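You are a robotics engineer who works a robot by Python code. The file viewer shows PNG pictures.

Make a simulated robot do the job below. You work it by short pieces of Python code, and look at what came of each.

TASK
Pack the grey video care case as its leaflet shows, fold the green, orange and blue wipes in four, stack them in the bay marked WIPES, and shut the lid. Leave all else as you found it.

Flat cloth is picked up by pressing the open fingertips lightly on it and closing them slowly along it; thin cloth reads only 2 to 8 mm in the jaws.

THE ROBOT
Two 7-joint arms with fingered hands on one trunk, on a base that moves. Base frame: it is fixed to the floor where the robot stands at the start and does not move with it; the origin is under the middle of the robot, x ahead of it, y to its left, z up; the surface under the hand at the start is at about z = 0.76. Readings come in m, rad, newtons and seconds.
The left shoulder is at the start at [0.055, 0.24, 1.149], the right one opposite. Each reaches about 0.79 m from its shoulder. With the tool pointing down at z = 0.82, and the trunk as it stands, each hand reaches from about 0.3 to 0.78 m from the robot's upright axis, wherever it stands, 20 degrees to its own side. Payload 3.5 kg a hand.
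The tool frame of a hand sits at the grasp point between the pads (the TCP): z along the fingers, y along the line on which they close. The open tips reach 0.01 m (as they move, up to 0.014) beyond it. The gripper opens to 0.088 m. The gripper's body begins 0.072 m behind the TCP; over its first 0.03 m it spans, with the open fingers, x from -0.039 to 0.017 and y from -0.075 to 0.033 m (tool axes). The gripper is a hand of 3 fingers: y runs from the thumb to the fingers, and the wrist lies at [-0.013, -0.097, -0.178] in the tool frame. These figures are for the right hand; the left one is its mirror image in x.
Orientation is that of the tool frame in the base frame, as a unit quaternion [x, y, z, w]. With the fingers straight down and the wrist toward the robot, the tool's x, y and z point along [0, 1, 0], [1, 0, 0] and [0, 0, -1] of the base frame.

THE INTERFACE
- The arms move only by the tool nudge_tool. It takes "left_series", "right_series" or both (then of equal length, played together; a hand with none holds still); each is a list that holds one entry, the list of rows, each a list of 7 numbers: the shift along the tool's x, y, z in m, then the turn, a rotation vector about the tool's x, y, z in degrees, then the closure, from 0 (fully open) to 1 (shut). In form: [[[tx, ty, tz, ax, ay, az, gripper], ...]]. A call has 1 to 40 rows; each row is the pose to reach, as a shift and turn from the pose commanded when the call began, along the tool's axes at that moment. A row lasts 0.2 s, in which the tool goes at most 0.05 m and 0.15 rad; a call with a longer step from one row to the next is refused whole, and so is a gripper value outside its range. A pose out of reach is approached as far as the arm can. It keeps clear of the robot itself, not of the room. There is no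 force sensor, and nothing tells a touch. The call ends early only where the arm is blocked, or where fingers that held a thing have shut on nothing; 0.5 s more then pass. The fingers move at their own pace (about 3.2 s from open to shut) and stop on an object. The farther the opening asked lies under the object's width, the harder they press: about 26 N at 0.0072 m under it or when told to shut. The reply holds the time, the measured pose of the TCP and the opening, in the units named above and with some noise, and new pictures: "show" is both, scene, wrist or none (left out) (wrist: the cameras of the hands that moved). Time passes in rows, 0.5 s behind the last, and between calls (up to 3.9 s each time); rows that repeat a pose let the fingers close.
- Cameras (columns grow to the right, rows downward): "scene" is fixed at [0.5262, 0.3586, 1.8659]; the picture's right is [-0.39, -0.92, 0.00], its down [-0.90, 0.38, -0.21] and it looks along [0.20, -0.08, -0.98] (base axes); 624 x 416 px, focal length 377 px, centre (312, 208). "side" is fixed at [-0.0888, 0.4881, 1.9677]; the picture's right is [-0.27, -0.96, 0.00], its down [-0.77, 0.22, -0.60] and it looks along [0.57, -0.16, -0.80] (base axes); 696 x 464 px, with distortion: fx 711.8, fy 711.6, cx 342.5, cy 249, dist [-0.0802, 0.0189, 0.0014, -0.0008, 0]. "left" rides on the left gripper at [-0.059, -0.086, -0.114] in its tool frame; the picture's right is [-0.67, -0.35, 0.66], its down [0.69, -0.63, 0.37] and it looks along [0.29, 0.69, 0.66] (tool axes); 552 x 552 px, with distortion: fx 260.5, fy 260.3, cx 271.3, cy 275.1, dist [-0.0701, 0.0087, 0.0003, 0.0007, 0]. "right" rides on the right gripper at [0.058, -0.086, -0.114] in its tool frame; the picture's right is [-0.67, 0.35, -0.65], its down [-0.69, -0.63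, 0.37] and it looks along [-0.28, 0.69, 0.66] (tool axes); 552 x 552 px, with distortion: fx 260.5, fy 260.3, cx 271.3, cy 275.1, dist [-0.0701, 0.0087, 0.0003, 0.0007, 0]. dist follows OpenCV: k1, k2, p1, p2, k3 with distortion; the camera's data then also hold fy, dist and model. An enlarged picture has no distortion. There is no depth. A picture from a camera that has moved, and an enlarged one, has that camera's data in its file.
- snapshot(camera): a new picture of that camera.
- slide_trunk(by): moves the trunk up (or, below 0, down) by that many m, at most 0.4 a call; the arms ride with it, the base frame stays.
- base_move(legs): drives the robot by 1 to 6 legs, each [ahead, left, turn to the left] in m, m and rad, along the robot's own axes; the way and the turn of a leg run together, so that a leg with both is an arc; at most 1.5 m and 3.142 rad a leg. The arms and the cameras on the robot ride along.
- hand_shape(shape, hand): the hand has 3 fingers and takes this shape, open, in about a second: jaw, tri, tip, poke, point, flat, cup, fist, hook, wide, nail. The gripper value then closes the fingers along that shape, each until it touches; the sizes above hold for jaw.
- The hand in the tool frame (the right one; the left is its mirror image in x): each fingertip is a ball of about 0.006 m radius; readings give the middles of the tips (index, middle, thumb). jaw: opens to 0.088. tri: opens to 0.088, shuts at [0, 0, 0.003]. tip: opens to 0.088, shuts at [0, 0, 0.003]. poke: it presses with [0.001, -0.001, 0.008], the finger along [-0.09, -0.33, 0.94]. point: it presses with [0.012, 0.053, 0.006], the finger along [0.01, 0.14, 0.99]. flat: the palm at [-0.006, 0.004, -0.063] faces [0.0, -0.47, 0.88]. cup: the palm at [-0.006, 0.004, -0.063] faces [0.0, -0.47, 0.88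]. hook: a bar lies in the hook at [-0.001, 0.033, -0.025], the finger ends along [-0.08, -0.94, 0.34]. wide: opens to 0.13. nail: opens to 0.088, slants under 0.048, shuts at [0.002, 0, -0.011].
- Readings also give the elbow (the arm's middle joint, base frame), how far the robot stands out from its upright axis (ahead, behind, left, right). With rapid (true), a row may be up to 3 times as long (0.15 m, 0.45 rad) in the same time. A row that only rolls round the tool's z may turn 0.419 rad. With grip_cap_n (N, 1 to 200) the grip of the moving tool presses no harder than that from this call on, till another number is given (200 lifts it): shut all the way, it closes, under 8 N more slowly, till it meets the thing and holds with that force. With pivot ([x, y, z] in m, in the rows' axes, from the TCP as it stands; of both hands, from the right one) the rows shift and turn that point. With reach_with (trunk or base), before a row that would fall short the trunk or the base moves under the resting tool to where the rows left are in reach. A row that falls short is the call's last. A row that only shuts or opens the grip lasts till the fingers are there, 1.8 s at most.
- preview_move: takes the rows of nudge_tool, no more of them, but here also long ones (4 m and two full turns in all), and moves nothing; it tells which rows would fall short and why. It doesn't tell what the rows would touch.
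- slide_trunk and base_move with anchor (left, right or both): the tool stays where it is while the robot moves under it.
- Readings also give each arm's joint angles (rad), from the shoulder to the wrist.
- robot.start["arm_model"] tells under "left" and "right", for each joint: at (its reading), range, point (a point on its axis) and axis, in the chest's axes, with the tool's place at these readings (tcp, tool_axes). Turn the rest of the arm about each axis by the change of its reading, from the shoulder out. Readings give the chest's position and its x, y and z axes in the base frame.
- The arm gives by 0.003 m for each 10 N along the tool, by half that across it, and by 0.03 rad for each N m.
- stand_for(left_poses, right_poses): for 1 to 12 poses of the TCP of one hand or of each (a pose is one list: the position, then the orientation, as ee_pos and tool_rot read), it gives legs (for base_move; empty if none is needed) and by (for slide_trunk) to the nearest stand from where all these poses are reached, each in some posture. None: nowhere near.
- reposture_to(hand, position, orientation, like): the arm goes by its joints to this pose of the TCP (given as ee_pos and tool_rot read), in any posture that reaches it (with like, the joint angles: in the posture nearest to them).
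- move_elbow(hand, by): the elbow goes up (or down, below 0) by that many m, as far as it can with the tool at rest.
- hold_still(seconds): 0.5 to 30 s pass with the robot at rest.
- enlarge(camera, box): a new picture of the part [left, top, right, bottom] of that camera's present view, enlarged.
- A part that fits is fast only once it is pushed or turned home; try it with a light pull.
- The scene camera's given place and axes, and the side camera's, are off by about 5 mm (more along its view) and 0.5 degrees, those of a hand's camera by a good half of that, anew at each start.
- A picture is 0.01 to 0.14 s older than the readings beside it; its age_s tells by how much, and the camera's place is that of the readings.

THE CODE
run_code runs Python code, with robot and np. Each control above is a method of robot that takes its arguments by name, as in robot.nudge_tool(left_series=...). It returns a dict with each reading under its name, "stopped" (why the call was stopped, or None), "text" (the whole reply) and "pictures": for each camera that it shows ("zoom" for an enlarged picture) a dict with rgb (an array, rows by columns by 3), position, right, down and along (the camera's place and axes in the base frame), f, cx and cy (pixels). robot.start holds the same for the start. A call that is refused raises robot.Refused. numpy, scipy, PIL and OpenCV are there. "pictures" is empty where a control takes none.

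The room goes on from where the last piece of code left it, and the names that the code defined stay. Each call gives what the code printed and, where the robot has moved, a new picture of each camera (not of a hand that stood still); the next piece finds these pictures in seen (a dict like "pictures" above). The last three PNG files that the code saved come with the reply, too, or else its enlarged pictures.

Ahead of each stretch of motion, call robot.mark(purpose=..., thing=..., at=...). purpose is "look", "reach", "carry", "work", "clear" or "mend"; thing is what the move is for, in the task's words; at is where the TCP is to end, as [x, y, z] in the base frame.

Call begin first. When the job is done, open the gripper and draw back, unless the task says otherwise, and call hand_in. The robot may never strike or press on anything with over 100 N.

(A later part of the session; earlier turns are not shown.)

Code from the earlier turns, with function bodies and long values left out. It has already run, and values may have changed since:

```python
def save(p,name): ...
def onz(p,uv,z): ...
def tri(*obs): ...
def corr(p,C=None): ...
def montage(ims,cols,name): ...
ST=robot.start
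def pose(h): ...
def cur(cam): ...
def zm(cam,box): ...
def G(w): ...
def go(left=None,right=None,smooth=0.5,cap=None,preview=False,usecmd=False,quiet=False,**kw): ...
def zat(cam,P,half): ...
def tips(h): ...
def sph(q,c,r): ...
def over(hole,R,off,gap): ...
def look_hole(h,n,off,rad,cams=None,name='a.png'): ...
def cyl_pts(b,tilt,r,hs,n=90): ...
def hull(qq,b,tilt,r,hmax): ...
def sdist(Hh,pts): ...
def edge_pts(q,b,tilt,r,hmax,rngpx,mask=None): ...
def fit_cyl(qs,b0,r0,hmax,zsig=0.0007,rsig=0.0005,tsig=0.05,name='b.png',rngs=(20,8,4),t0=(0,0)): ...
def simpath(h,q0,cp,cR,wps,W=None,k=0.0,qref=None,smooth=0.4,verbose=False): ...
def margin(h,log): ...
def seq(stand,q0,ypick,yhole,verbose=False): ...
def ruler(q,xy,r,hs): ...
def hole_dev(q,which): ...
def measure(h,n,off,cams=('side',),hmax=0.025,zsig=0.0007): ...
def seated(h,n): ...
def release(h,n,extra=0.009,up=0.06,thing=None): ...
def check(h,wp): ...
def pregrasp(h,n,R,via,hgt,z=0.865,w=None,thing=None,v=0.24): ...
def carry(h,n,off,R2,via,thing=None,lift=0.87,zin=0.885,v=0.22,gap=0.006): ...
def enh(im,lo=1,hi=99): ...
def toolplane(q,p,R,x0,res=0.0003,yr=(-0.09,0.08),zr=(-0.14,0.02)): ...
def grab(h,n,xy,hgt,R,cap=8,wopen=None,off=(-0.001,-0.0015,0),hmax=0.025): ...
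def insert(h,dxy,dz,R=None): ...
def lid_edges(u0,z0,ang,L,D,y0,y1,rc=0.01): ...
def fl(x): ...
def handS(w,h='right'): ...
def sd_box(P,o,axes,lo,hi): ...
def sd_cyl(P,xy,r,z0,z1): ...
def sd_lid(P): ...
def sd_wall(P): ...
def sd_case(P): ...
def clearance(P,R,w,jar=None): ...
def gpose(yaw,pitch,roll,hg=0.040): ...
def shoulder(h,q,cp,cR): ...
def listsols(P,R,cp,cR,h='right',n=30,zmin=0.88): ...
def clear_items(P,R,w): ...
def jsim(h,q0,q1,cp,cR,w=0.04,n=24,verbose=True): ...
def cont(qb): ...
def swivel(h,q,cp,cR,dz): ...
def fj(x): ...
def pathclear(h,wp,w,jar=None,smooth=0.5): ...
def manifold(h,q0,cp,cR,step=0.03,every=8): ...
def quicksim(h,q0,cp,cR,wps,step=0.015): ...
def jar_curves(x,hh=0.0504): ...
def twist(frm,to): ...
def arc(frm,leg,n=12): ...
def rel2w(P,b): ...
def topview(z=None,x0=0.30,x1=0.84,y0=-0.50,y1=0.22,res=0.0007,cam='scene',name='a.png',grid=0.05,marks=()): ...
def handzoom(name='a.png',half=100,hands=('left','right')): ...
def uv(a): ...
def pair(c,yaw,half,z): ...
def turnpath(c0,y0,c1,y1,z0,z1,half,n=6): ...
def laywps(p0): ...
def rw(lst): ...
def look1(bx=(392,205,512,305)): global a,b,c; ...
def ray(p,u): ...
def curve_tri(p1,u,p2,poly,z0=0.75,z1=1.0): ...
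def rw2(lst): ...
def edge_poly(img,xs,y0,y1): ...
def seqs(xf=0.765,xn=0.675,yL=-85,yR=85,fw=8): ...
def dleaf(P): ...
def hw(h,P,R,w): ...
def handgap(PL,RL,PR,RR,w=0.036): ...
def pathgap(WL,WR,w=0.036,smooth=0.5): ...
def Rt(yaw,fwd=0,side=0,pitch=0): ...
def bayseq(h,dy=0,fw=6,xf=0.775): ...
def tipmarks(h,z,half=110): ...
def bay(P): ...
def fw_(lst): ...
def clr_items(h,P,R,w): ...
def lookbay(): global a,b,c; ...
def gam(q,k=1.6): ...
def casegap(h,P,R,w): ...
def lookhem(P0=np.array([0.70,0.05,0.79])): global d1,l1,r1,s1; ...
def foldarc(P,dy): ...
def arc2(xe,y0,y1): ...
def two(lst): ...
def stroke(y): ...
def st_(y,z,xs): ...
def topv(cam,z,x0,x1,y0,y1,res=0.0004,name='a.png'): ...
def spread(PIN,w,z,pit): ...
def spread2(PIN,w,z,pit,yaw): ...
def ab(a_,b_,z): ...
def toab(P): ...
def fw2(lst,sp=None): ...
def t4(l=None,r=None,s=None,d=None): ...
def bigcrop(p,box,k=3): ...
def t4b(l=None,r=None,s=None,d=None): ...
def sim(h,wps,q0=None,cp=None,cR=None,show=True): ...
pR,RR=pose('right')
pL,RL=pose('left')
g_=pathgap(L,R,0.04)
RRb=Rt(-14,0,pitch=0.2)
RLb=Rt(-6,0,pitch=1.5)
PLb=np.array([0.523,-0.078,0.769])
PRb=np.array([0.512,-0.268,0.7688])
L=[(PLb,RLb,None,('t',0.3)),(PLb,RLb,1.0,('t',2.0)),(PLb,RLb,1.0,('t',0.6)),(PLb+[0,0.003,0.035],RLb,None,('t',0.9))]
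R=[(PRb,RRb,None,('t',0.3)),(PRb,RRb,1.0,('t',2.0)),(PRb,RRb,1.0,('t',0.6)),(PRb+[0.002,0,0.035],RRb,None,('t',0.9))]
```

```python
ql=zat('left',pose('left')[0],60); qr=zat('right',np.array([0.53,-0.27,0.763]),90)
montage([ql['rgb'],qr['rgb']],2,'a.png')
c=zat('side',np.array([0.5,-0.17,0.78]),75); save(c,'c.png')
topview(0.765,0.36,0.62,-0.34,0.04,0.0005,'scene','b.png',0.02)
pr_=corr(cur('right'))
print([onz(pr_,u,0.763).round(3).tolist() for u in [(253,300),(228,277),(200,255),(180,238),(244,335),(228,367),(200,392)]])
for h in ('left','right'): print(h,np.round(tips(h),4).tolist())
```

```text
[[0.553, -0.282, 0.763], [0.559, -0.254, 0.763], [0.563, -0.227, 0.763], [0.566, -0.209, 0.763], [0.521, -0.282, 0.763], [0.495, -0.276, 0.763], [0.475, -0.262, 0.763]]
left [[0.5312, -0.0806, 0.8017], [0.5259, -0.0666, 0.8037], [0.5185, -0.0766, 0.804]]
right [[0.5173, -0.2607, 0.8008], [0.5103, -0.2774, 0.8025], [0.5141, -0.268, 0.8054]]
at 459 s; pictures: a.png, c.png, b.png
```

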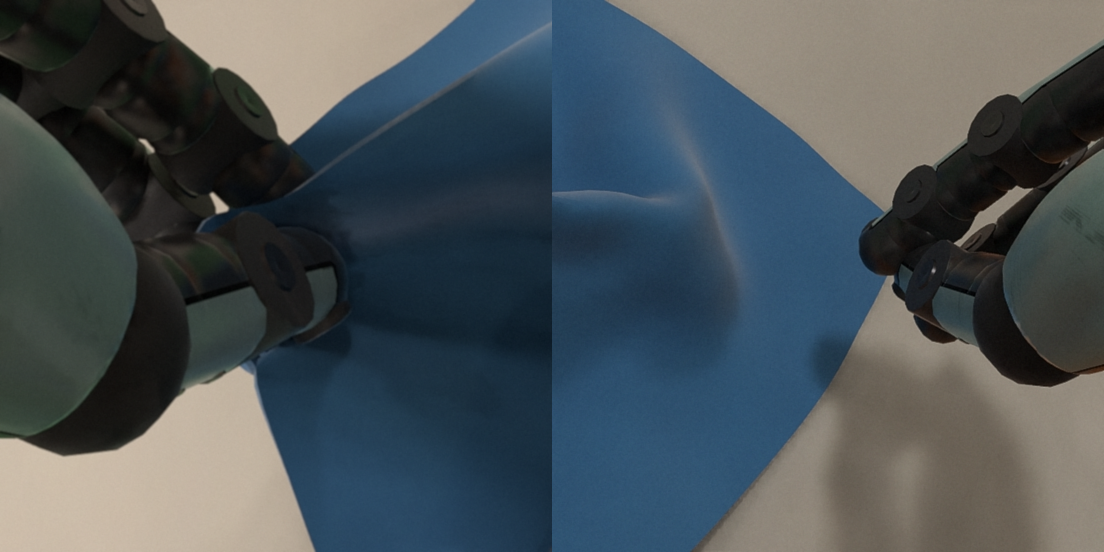

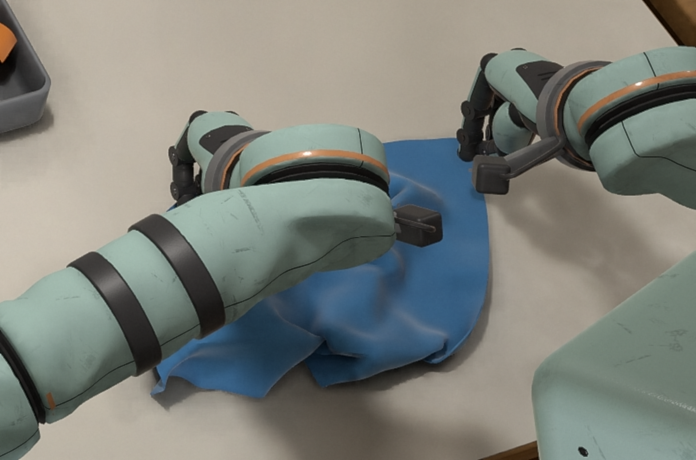

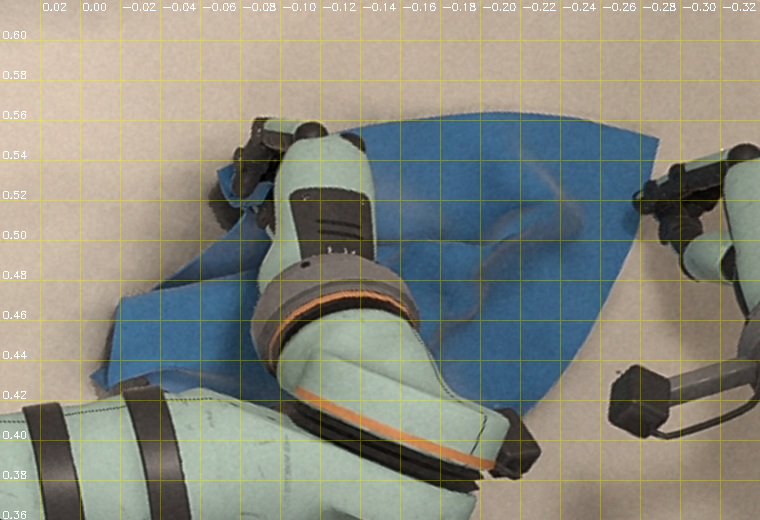

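```python
robot.mark(purpose='mend',thing='blue wipe',at=[0.515,-0.263,0.768])
RRb=Rt(-12,0,pitch=-0.5); PRb=np.array([0.515,-0.263,0.768])
R=[(PRb+[0,-0.002,0.032],RRb,G(0.046),('t',0.3)),(PRb+[0,0,0.02],RRb,None,('t',1.5)),(PRb+[0,0,0.008],RRb,None,('t',0.5)),(PRb,RRb,None,('t',0.6))]
pL,RL=pose('left')
print(pathgap([(pL,RL,None,('t',2.9))],R,0.046))
r=go(right=R,usecmd=True)
print(np.round(tips('right'),4).tolist())
handzoom('a.png',half=110,hands=('right',))
```

```text
0.0258
t=462.6 stopped=None
 left [0.5223, -0.0749, 0.8046] yaw -5.8 z [ 0.031  0.001 -1.   ] w 0.0008 q [1.307, 0.307, -1.0, 1.618, 1.049, -1.929, 1.838] el [0.345, 0.221, 0.931]
 right [0.5146, -0.2628, 0.7698] yaw -12.1 z [-0.003  0.    -1.   ] w 0.0464 q [0.695, 0.895, -0.496, 2.019, 1.037, -1.826, 1.618] el [0.219, -0.456, 0.892]
 base [-0.026, -0.0135, 0.003] chest [0.0196, -0.0155, 1.0669]
[[0.5442, -0.264, 0.7655], [0.5412, -0.2779, 0.7668], [0.4851, -0.2562, 0.7664]]
at 463 s; pictures: scene, right, side, a.png
```

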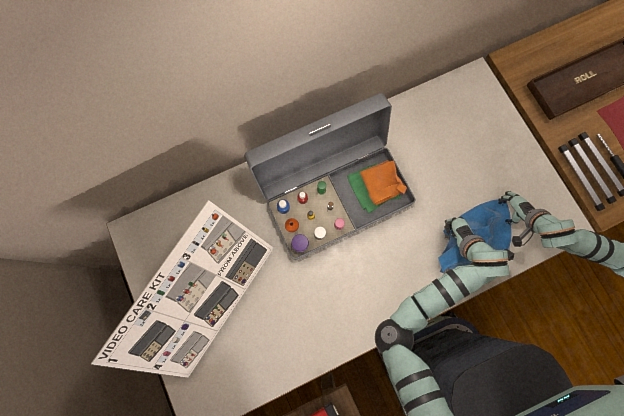

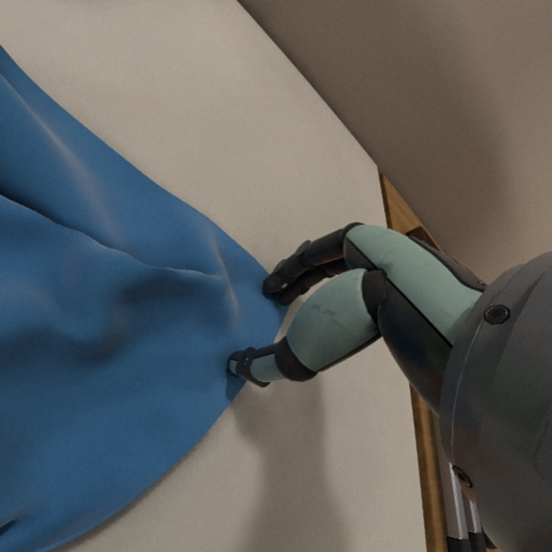

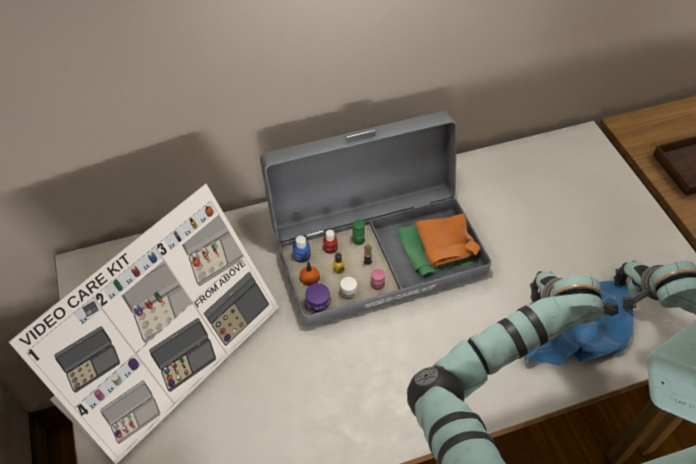

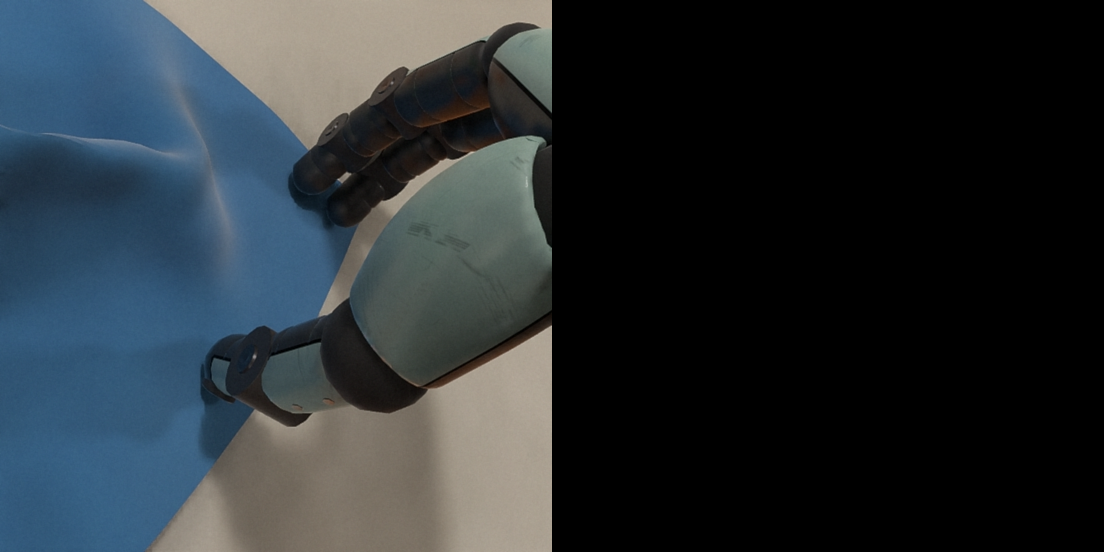

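```python
RRb=Rt(-12,0,pitch=0.0)
R=[(PRb+[0,0,-0.0005],RRb,G(0.01),('t',1.9)),(PRb+[0,0,0.0],RRb,1.0,('t',0.5)),(PRb,RRb,1.0,('t',0.6))]
r=go(right=R,usecmd=True)
print(np.round(tips('right'),4).tolist())
w_=[v for k,v in ST.items() if k.startswith('right') and 'open' in k]; print(w_)
handzoom('a.png',half=90,hands=('right',))
```

```text
t=467.6 stopped=None
 left [0.5224, -0.0752, 0.8046] yaw -5.8 z [ 0.031  0.001 -1.   ] w 0.0008 q [1.307, 0.307, -1.0, 1.62, 1.049, -1.93, 1.84] el [0.345, 0.221, 0.931]
 right [0.5143, -0.2628, 0.7694] yaw -12.1 z [ 0.003 -0.    -1.   ] w 0.0047 q [0.691, 0.895, -0.496, 2.025, 1.028, -1.824, 1.62] el [0.218, -0.457, 0.892]
 base [-0.026, -0.0135, 0.003] chest [0.0199, -0.0157, 1.0668]
[[0.522, -0.2587, 0.7668], [0.5191, -0.2735, 0.7672], [0.5106, -0.2608, 0.7689]]
[]
at 468 s; pictures: scene, right, side, a.png
```

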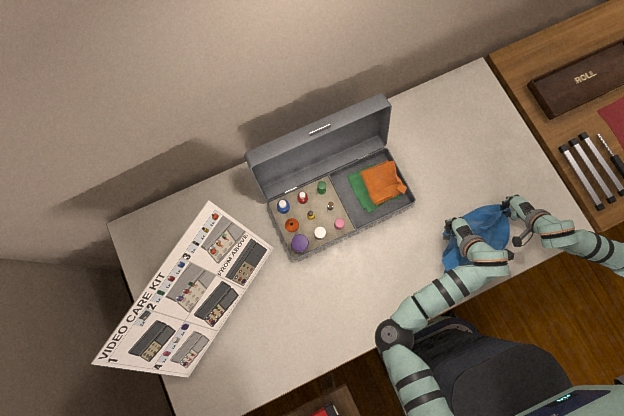

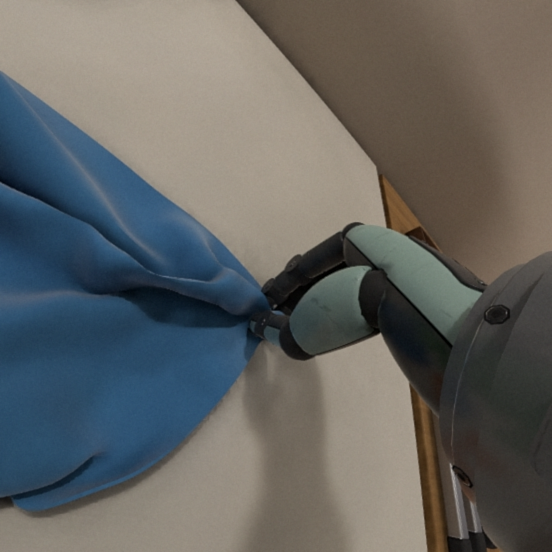

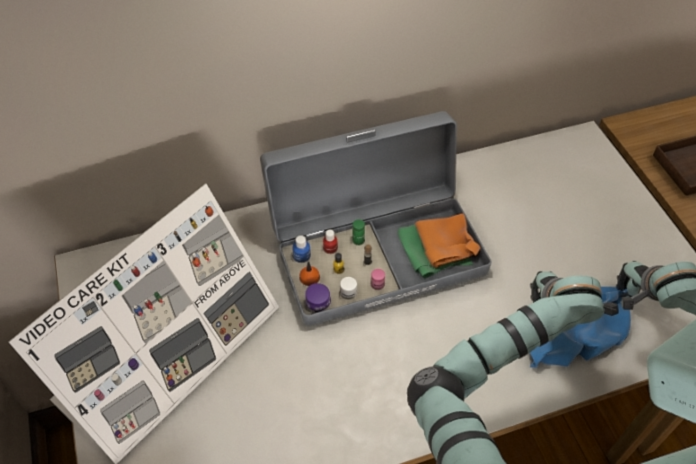

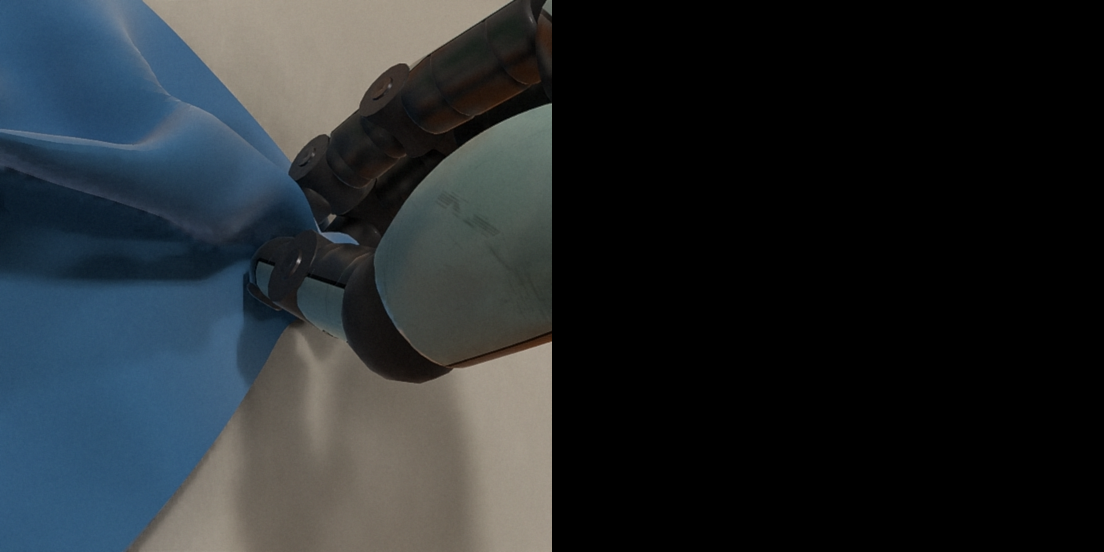

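```python
robot.mark(purpose='carry',thing='blue wipe',at=[0.575,-0.08,1.01])
def nw(lst,sp=0.2):
    L=[];R=[]
    for x,yc,z,pt,t,*e in lst:
        s=e[0] if e else sp
        L.append((np.array([x,yc+s/2,z]),Rt(-2,0,pitch=pt),None,('t',t))); R.append((np.array([x,yc-s/2,z]),Rt(-2,0,pitch=pt),None,('t',t)))
    return L,R
L,R=nw([(0.52,-0.168,0.82,0,0.8,0.19),(0.53,-0.15,0.93,0,1.3,0.195),(0.555,-0.07,1.0,0,1.2),(0.575,0.02,1.01,0,1.3)])
L[0]=(L[0][0],Rt(-5,0,pitch=1),None,L[0][3]); R[0]=(R[0][0],Rt(-9,0,pitch=0),None,R[0][3])
check('left',L); check('right',R); g_=pathgap(L,R,0.005); print(g_); assert g_>0.015
r=go(left=L,right=R,usecmd=True)
c=zat('side',np.array([0.57,0.02,0.89]),120); save(c,'c.png')
a=zat('scene',np.array([0.57,0.02,0.89]),75); save(a,'a.png')
```

```text
sim [ 1.43  0.73 -0.51  1.72  1.67 -2.3   1.67] err 0.0 (0.52, 6) elbow zmin 0.935
sim [ 1.59  0.64 -0.7   1.64  1.67 -2.31  1.89] err 0.0 (0.46, 4) elbow zmin 0.896
0.028
t=473.9 stopped=None
 left [0.5741, 0.1202, 1.01] yaw -2.1 z [ 0.     0.003 -1.   ] w 0.0008 q [1.442, 0.744, -0.518, 1.74, 1.695, -2.318, 1.7] el [0.352, 0.337, 1.025]
 right [0.5744, -0.0798, 1.0107] yaw -2.1 z [ 0.003 -0.003 -1.   ] w 0.0043 q [1.593, 0.653, -0.71, 1.662, 1.693, -2.32, 1.918] el [0.373, -0.321, 1.054]
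 base [-0.026, -0.0135, 0.003] chest [0.0208, -0.0143, 1.0667]
at 475 s; pictures: scene, right, left, side, c.png, a.png
```

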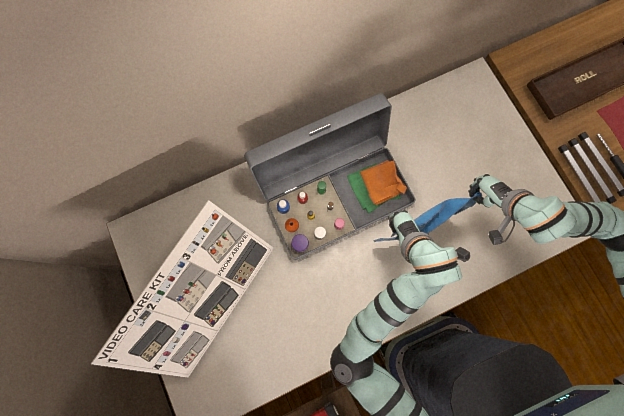

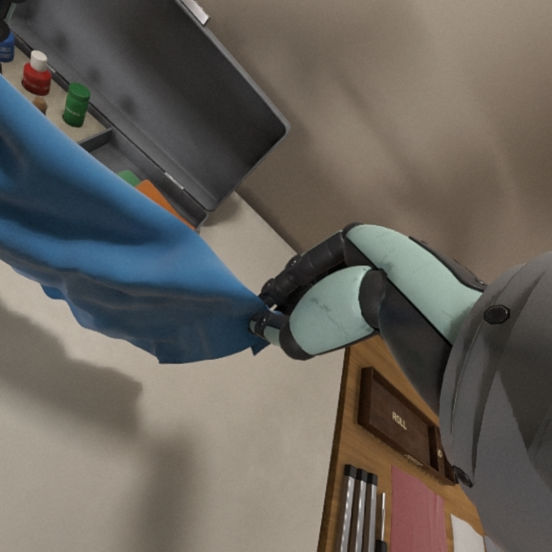

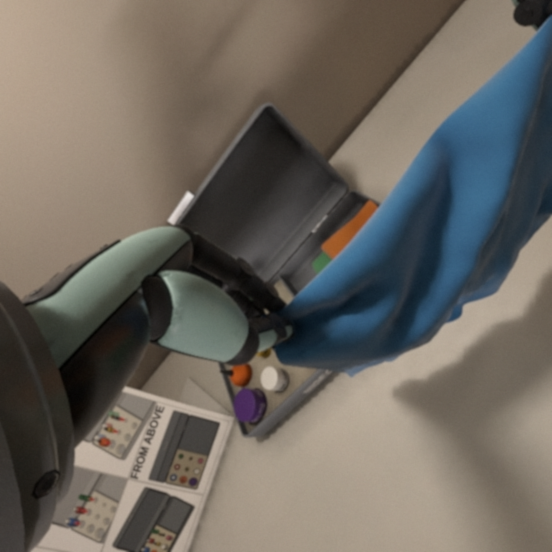

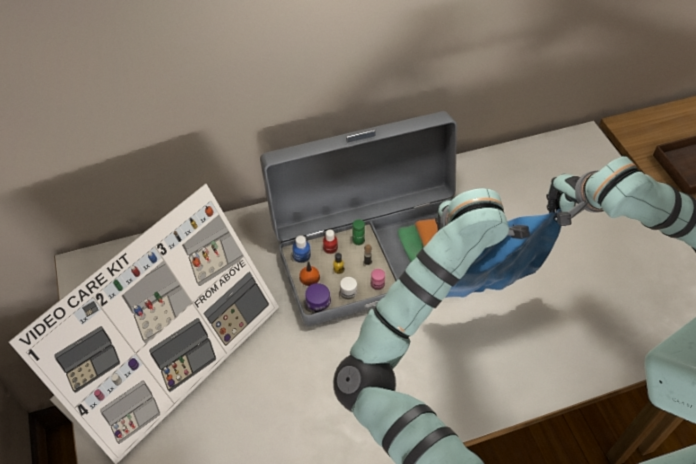

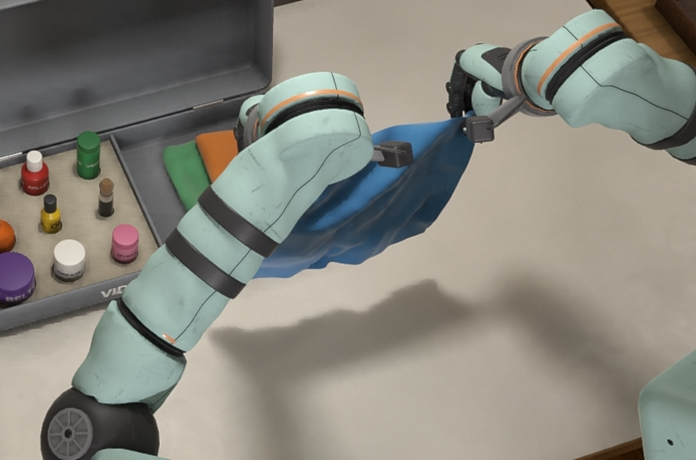

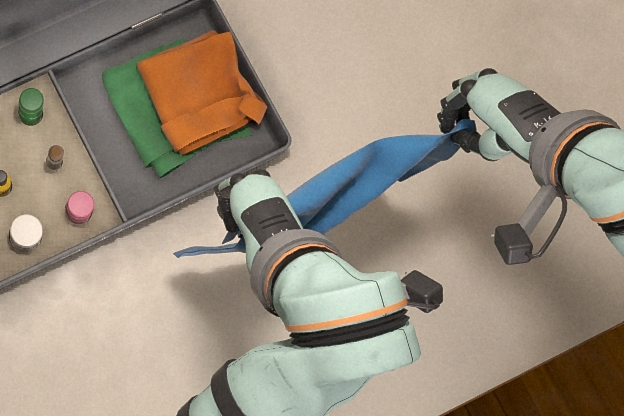

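```python
pl=corr(cur('left')); pr=corr(cur('right'))
print('b4',tri((pr,(160,362)),(corr(c),(425,232)),(corr(a),(397,180))))
print('b2',tri((pl,(351,375)),(corr(a),(175,255))))
ql=zm('left',[250,150,552,452]); qr=zm('right',[0,120,300,420]); montage([ql['rgb'],qr['rgb']],2,'a.png')
c=zat('side',np.array([0.57,0.0,0.87]),85); save(c,'c.png')
```

```text
b4 (array([ 0.5667, -0.0756,  0.8592]), [0.0042, 0.006, 0.0053])
b2 (array([0.5825, 0.1517, 0.8563]), [0.0009, 0.0009])
at 475 s; pictures: a.png, c.png
```

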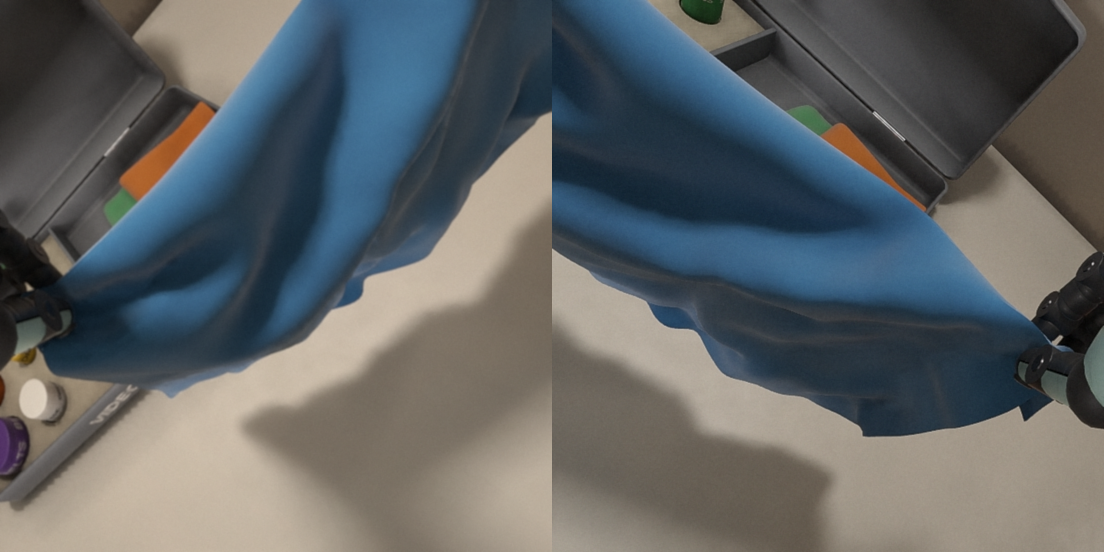

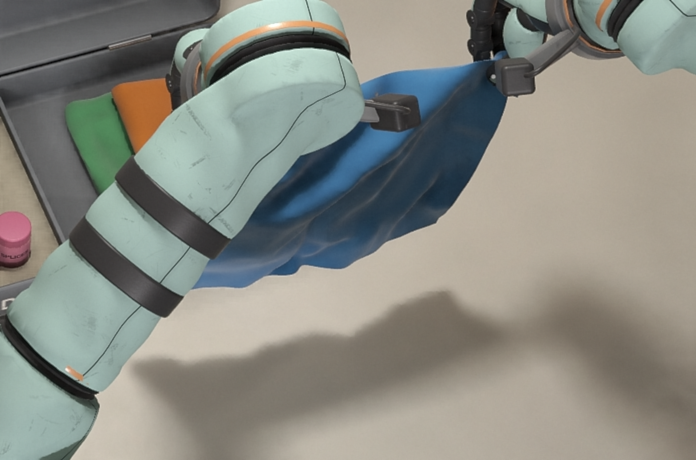

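```python
QL,QR,QD=corr(ql),corr(qr),corr(c)
print('b4',tri((QR,(311,435)),(QD,(437,222))))
print('bump',tri((QR,(173,372)),(QD,(345,267)),(QL,(425,257))))
print('flap',tri((QR,(112,324)),(QL,(355,300))))
print('b2',tri((QL,(172,398)),(corr(a),(175,255))))
print('top edge mid',tri((QR,(372,210)),(QD,(400,68)),(corr(a),(385,137))))
print(np.round(tips('left'),3).tolist(),np.round(tips('right'),3).tolist())
z1=zat('right',np.array([0.57,-0.07,0.90]),90); z2=zat('left',np.array([0.58,0.14,0.90]),80); montage([z2['rgb'],z1['rgb']],2,'a.png')
z3=zat('scene',np.array([0.575,0.14,0.92]),28); save(z3,'b.png')
z4=zat('side',np.array([0.57,-0.05,0.90]),48); save(z4,'c.png')
```

```text
b4 (array([ 0.5728, -0.0781,  0.8435]), [0.0013, 0.0013])
bump (array([0.5593, 0.0008, 0.8401]), [0.0011, 0.0014, 0.0005])
flap (array([0.5632, 0.0387, 0.8412]), [0.0004, 0.0004])
b2 (array([0.5809, 0.1521, 0.8531]), [0.0011, 0.0011])
top edge mid (array([ 0.5923, -0.0185,  1.0134]), [0.0052, 0.002, 0.0037])
[[0.583, 0.115, 1.007], [0.577, 0.129, 1.009], [0.571, 0.119, 1.009]] [[0.581, -0.074, 1.008], [0.579, -0.089, 1.009], [0.57, -0.078, 1.01]]
at 475 s; pictures: a.png, b.png, c.png
```

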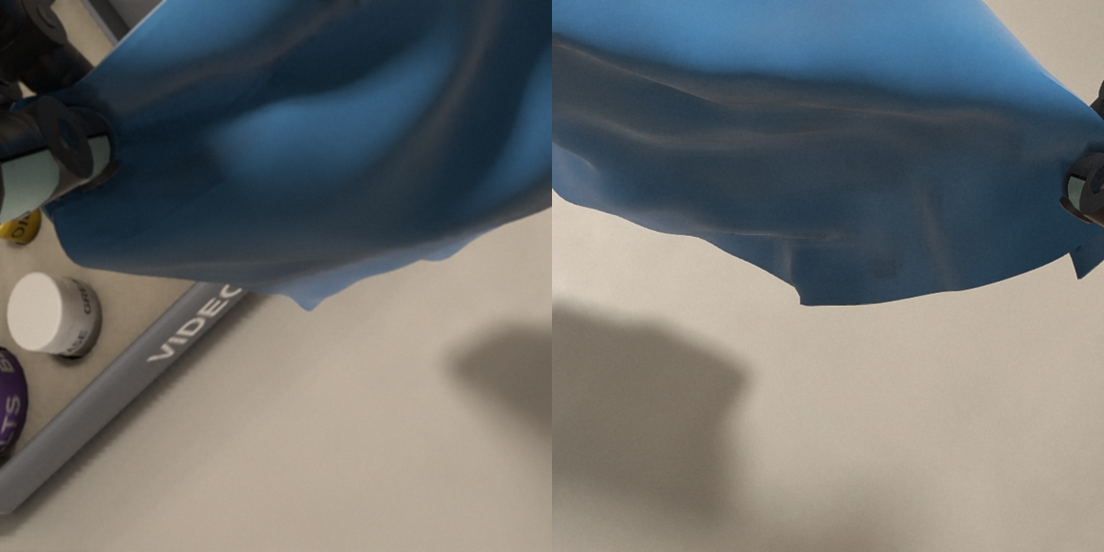

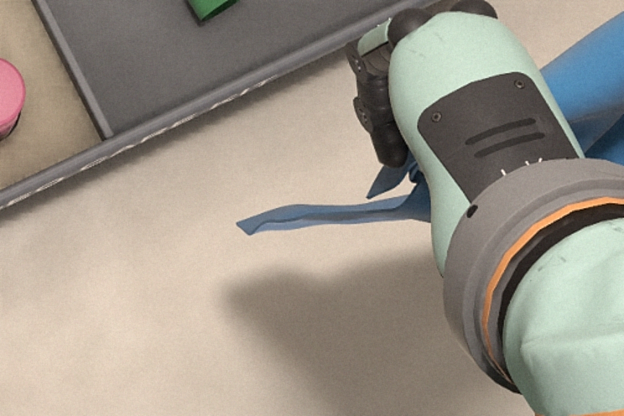

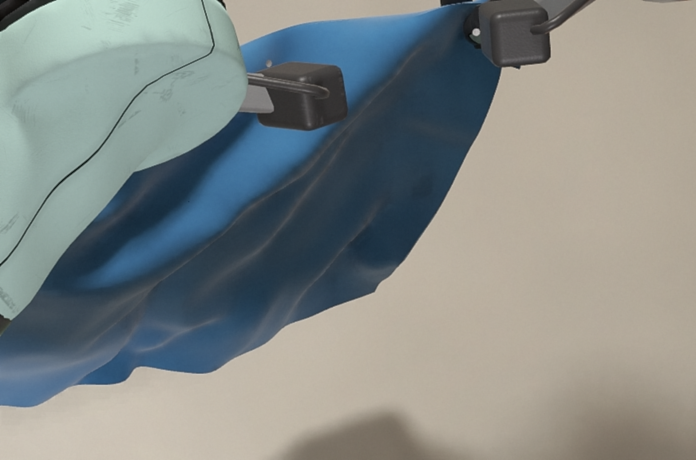

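```python
robot.mark(purpose='work',thing='blue wipe',at=[0.49,-0.08,0.835])
L,R=nw([(0.606,0.02,0.975,0,0.9),(0.608,0.02,0.942,0,0.7),(0.585,0.02,0.922,0,0.7),(0.55,0.02,0.90,0,0.8),(0.515,0.02,0.868,0,0.8),(0.492,0.02,0.838,0,0.8)],sp=0.202)
check('left',L); check('right',R)
r=go(left=L,right=R,usecmd=True)
c=zat('side',np.array([0.54,0.02,0.79]),110); save(c,'c.png')
topview(0.765,0.40,0.68,-0.16,0.22,0.0005,'scene','a.png',0.02)
```

```text
sim [ 0.94  0.73 -0.6   2.12  1.27 -2.13  1.72] err 0.0 (0.39, 4) elbow zmin 0.9
sim [ 1.17  0.65 -0.86  2.03  1.33 -2.21  2.07] err 0.0 (0.48, 4) elbow zmin 0.932
t=480.0 stopped=None
 left [0.491, 0.121, 0.8381] yaw -2.1 z [-0.003  0.    -1.   ] w 0.0008 q [0.939, 0.723, -0.592, 2.131, 1.279, -2.152, 1.737] el [0.277, 0.372, 0.899]
 right [0.4911, -0.0813, 0.8381] yaw -2.1 z [-0.003  0.    -1.   ] w 0.0043 q [1.169, 0.654, -0.857, 2.046, 1.34, -2.229, 2.084] el [0.327, -0.358, 0.934]
 base [-0.026, -0.0135, 0.003] chest [0.0199, -0.0143, 1.0673]
at 480 s; pictures: scene, right, left, side, c.png, a.png
```

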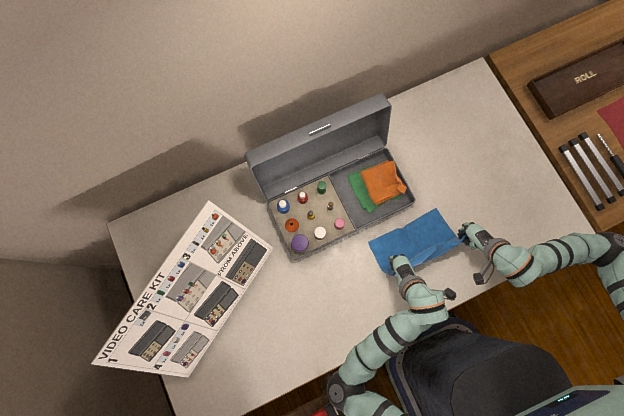

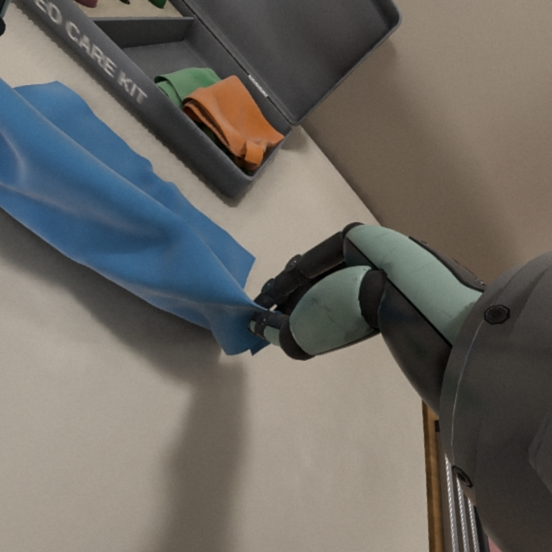

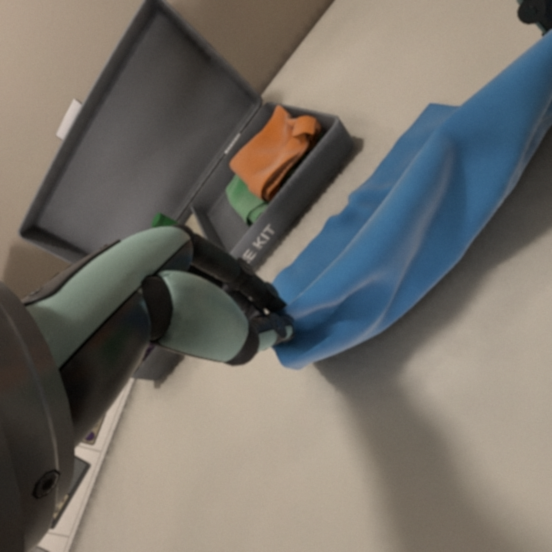

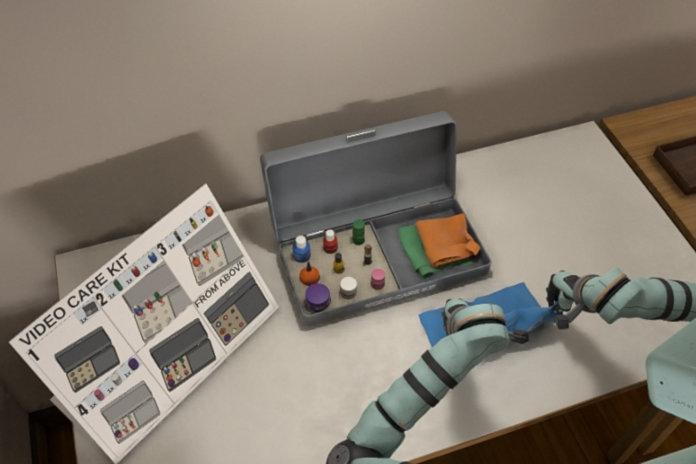

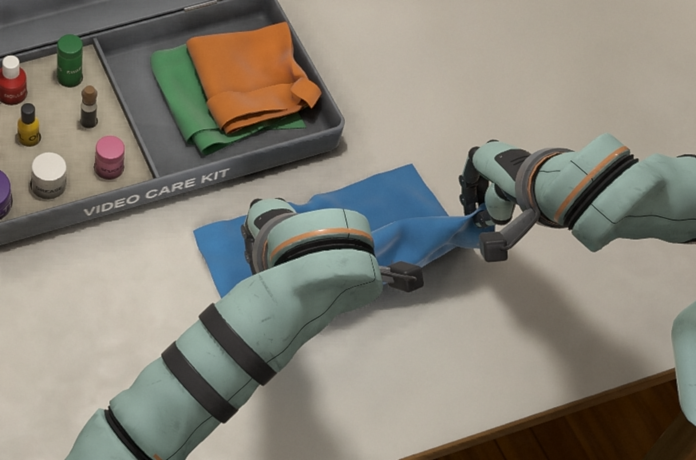

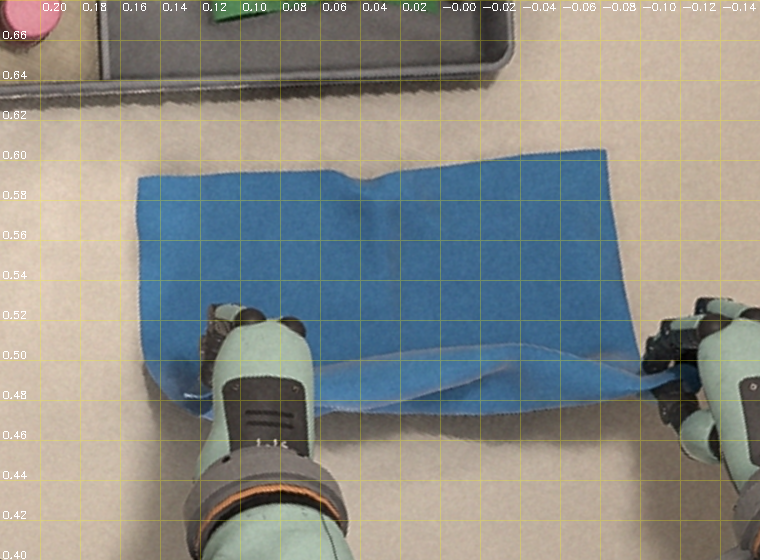

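```python
z1=zat('scene',np.array([0.50,-0.02,0.83]),32); save(z1,'a.png')
z2=zat('side',np.array([0.50,-0.02,0.82]),48); save(z2,'c.png')
z3=zm('right',[0,80,300,380]); z4=zm('left',[252,60,552,380]); montage([z4['rgb'],z3['rgb']],2,'b.png')
```

```text
at 480 s; pictures: a.png, c.png, b.png
```

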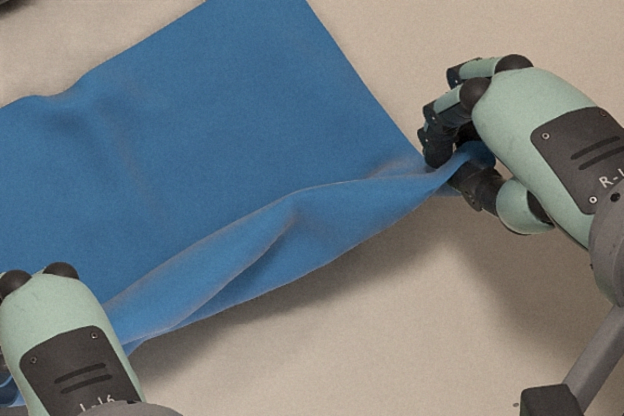

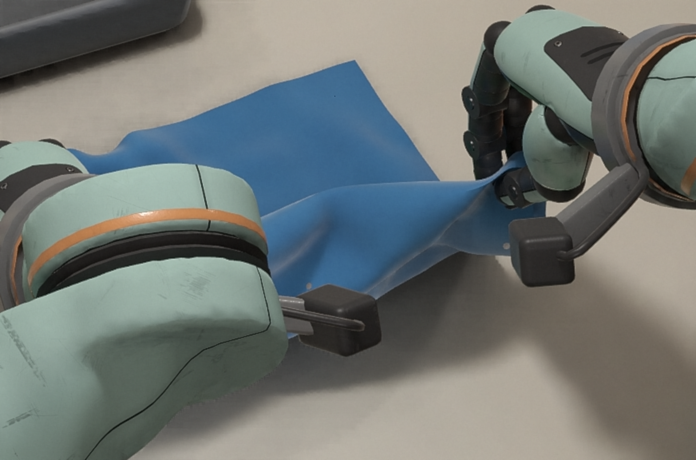

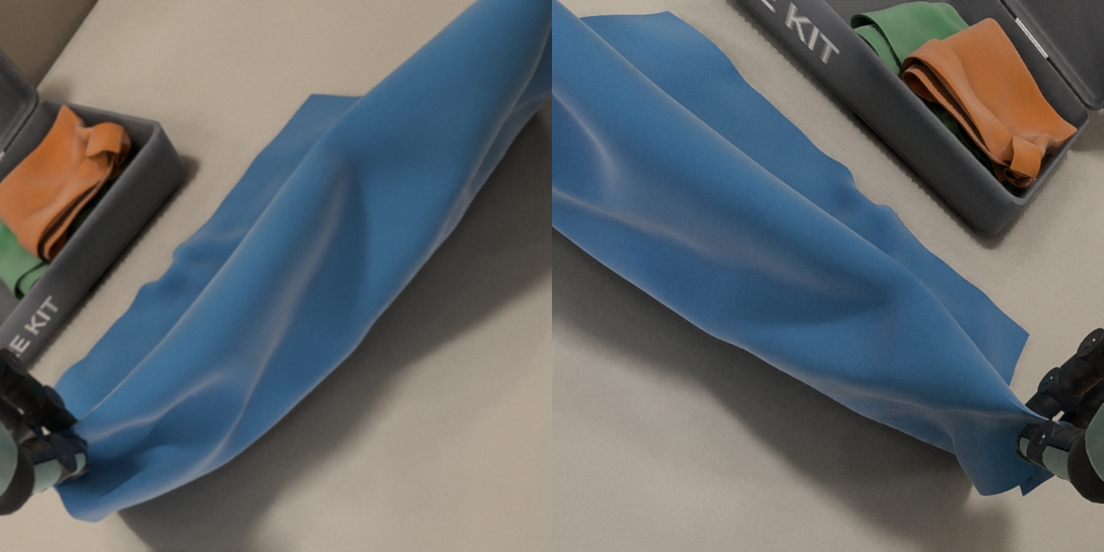

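```python
robot.mark(purpose='work',thing='blue wipe',at=[0.55,-0.07,0.785])
L,R=nw([(0.481,0.021,0.820,0,0.6),(0.505,0.024,0.814,0,0.7),(0.531,0.028,0.80,0,0.7),(0.549,0.031,0.786,0,0.7)],sp=0.201)
check('left',L); check('right',R)
r=go(left=L,right=R,usecmd=True)
c=zat('side',np.array([0.54,0.03,0.78]),100); save(c,'c.png')
topview(0.765,0.40,0.68,-0.16,0.22,0.0005,'scene','a.png',0.02)
handzoom('b.png',half=170)
```

```text
sim [ 0.92  0.68 -0.62  1.84  1.03 -1.79  1.43] err 0.0 (0.38, 4) elbow zmin 0.888
sim [ 1.16  0.57 -0.91  1.73  1.06 -1.88  1.79] err 0.0 (0.47, 4) elbow zmin 0.92
t=483.8 stopped=None
 left [0.5482, 0.1317, 0.7862] yaw -2.1 z [ 0.003 -0.003 -1.   ] w 0.0008 q [0.916, 0.684, -0.62, 1.866, 1.033, -1.803, 1.442] el [0.274, 0.364, 0.888]
 right [0.5483, -0.0692, 0.7861] yaw -1.9 z [-0.003  0.    -1.   ] w 0.0043 q [1.157, 0.569, -0.901, 1.751, 1.07, -1.895, 1.805] el [0.328, -0.336, 0.92]
 base [-0.026, -0.0135, 0.003] chest [0.0202, -0.0142, 1.0672]
at 488 s; pictures: scene, right, left, side, c.png, a.png, b.png
```

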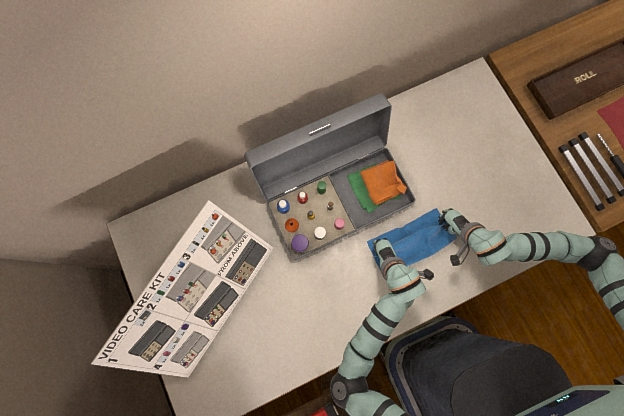

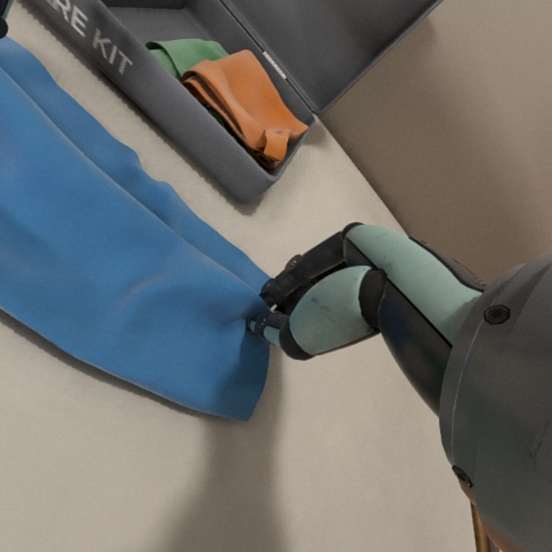

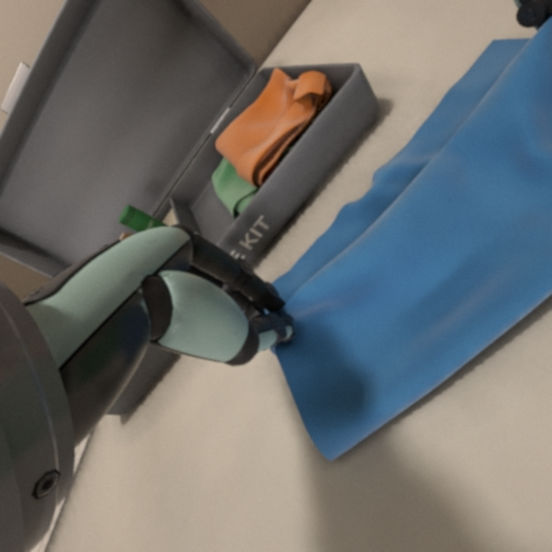

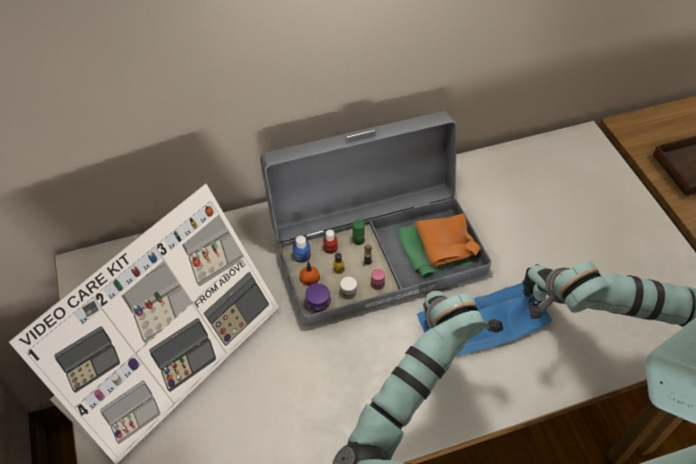

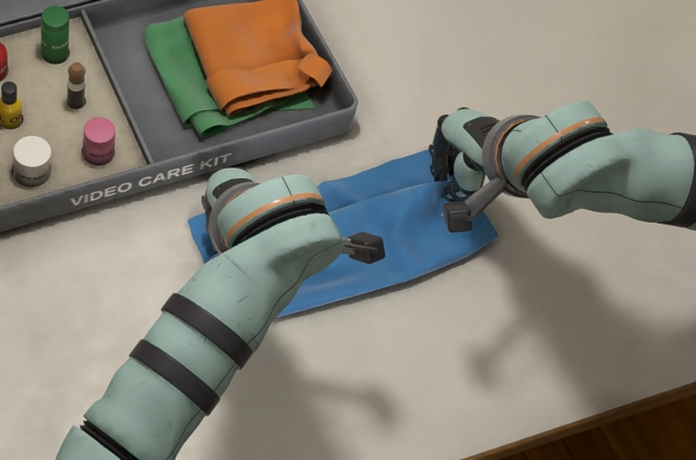

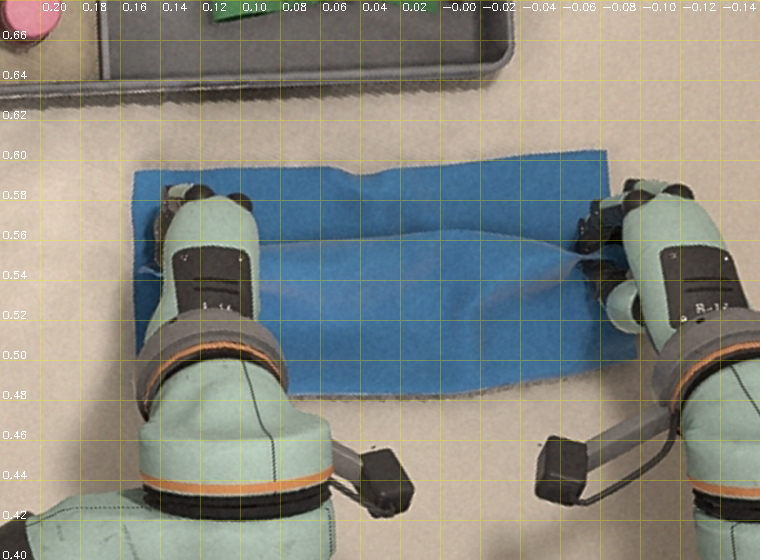

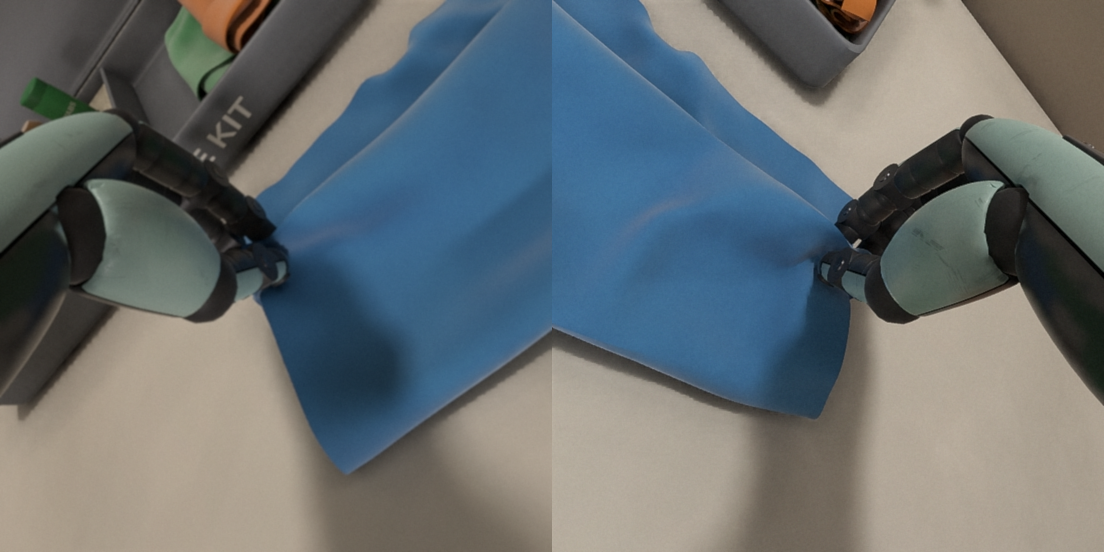

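```python
z1=zat('scene',np.array([0.55,0.13,0.78]),18); save(z1,'a.png')
z2=zat('side',np.array([0.55,0.13,0.78]),28); z5=zat('side',np.array([0.55,-0.07,0.78]),28); montage([z2['rgb'],z5['rgb']],2,'c.png')
z3=zat('left',np.array([0.55,-0.065,0.78]),50); z4=zat('right',np.array([0.55,0.13,0.78]),50); montage([z4['rgb'],z3['rgb']],2,'b.png')
```

```text
at 493 s; pictures: a.png, c.png, b.png
```

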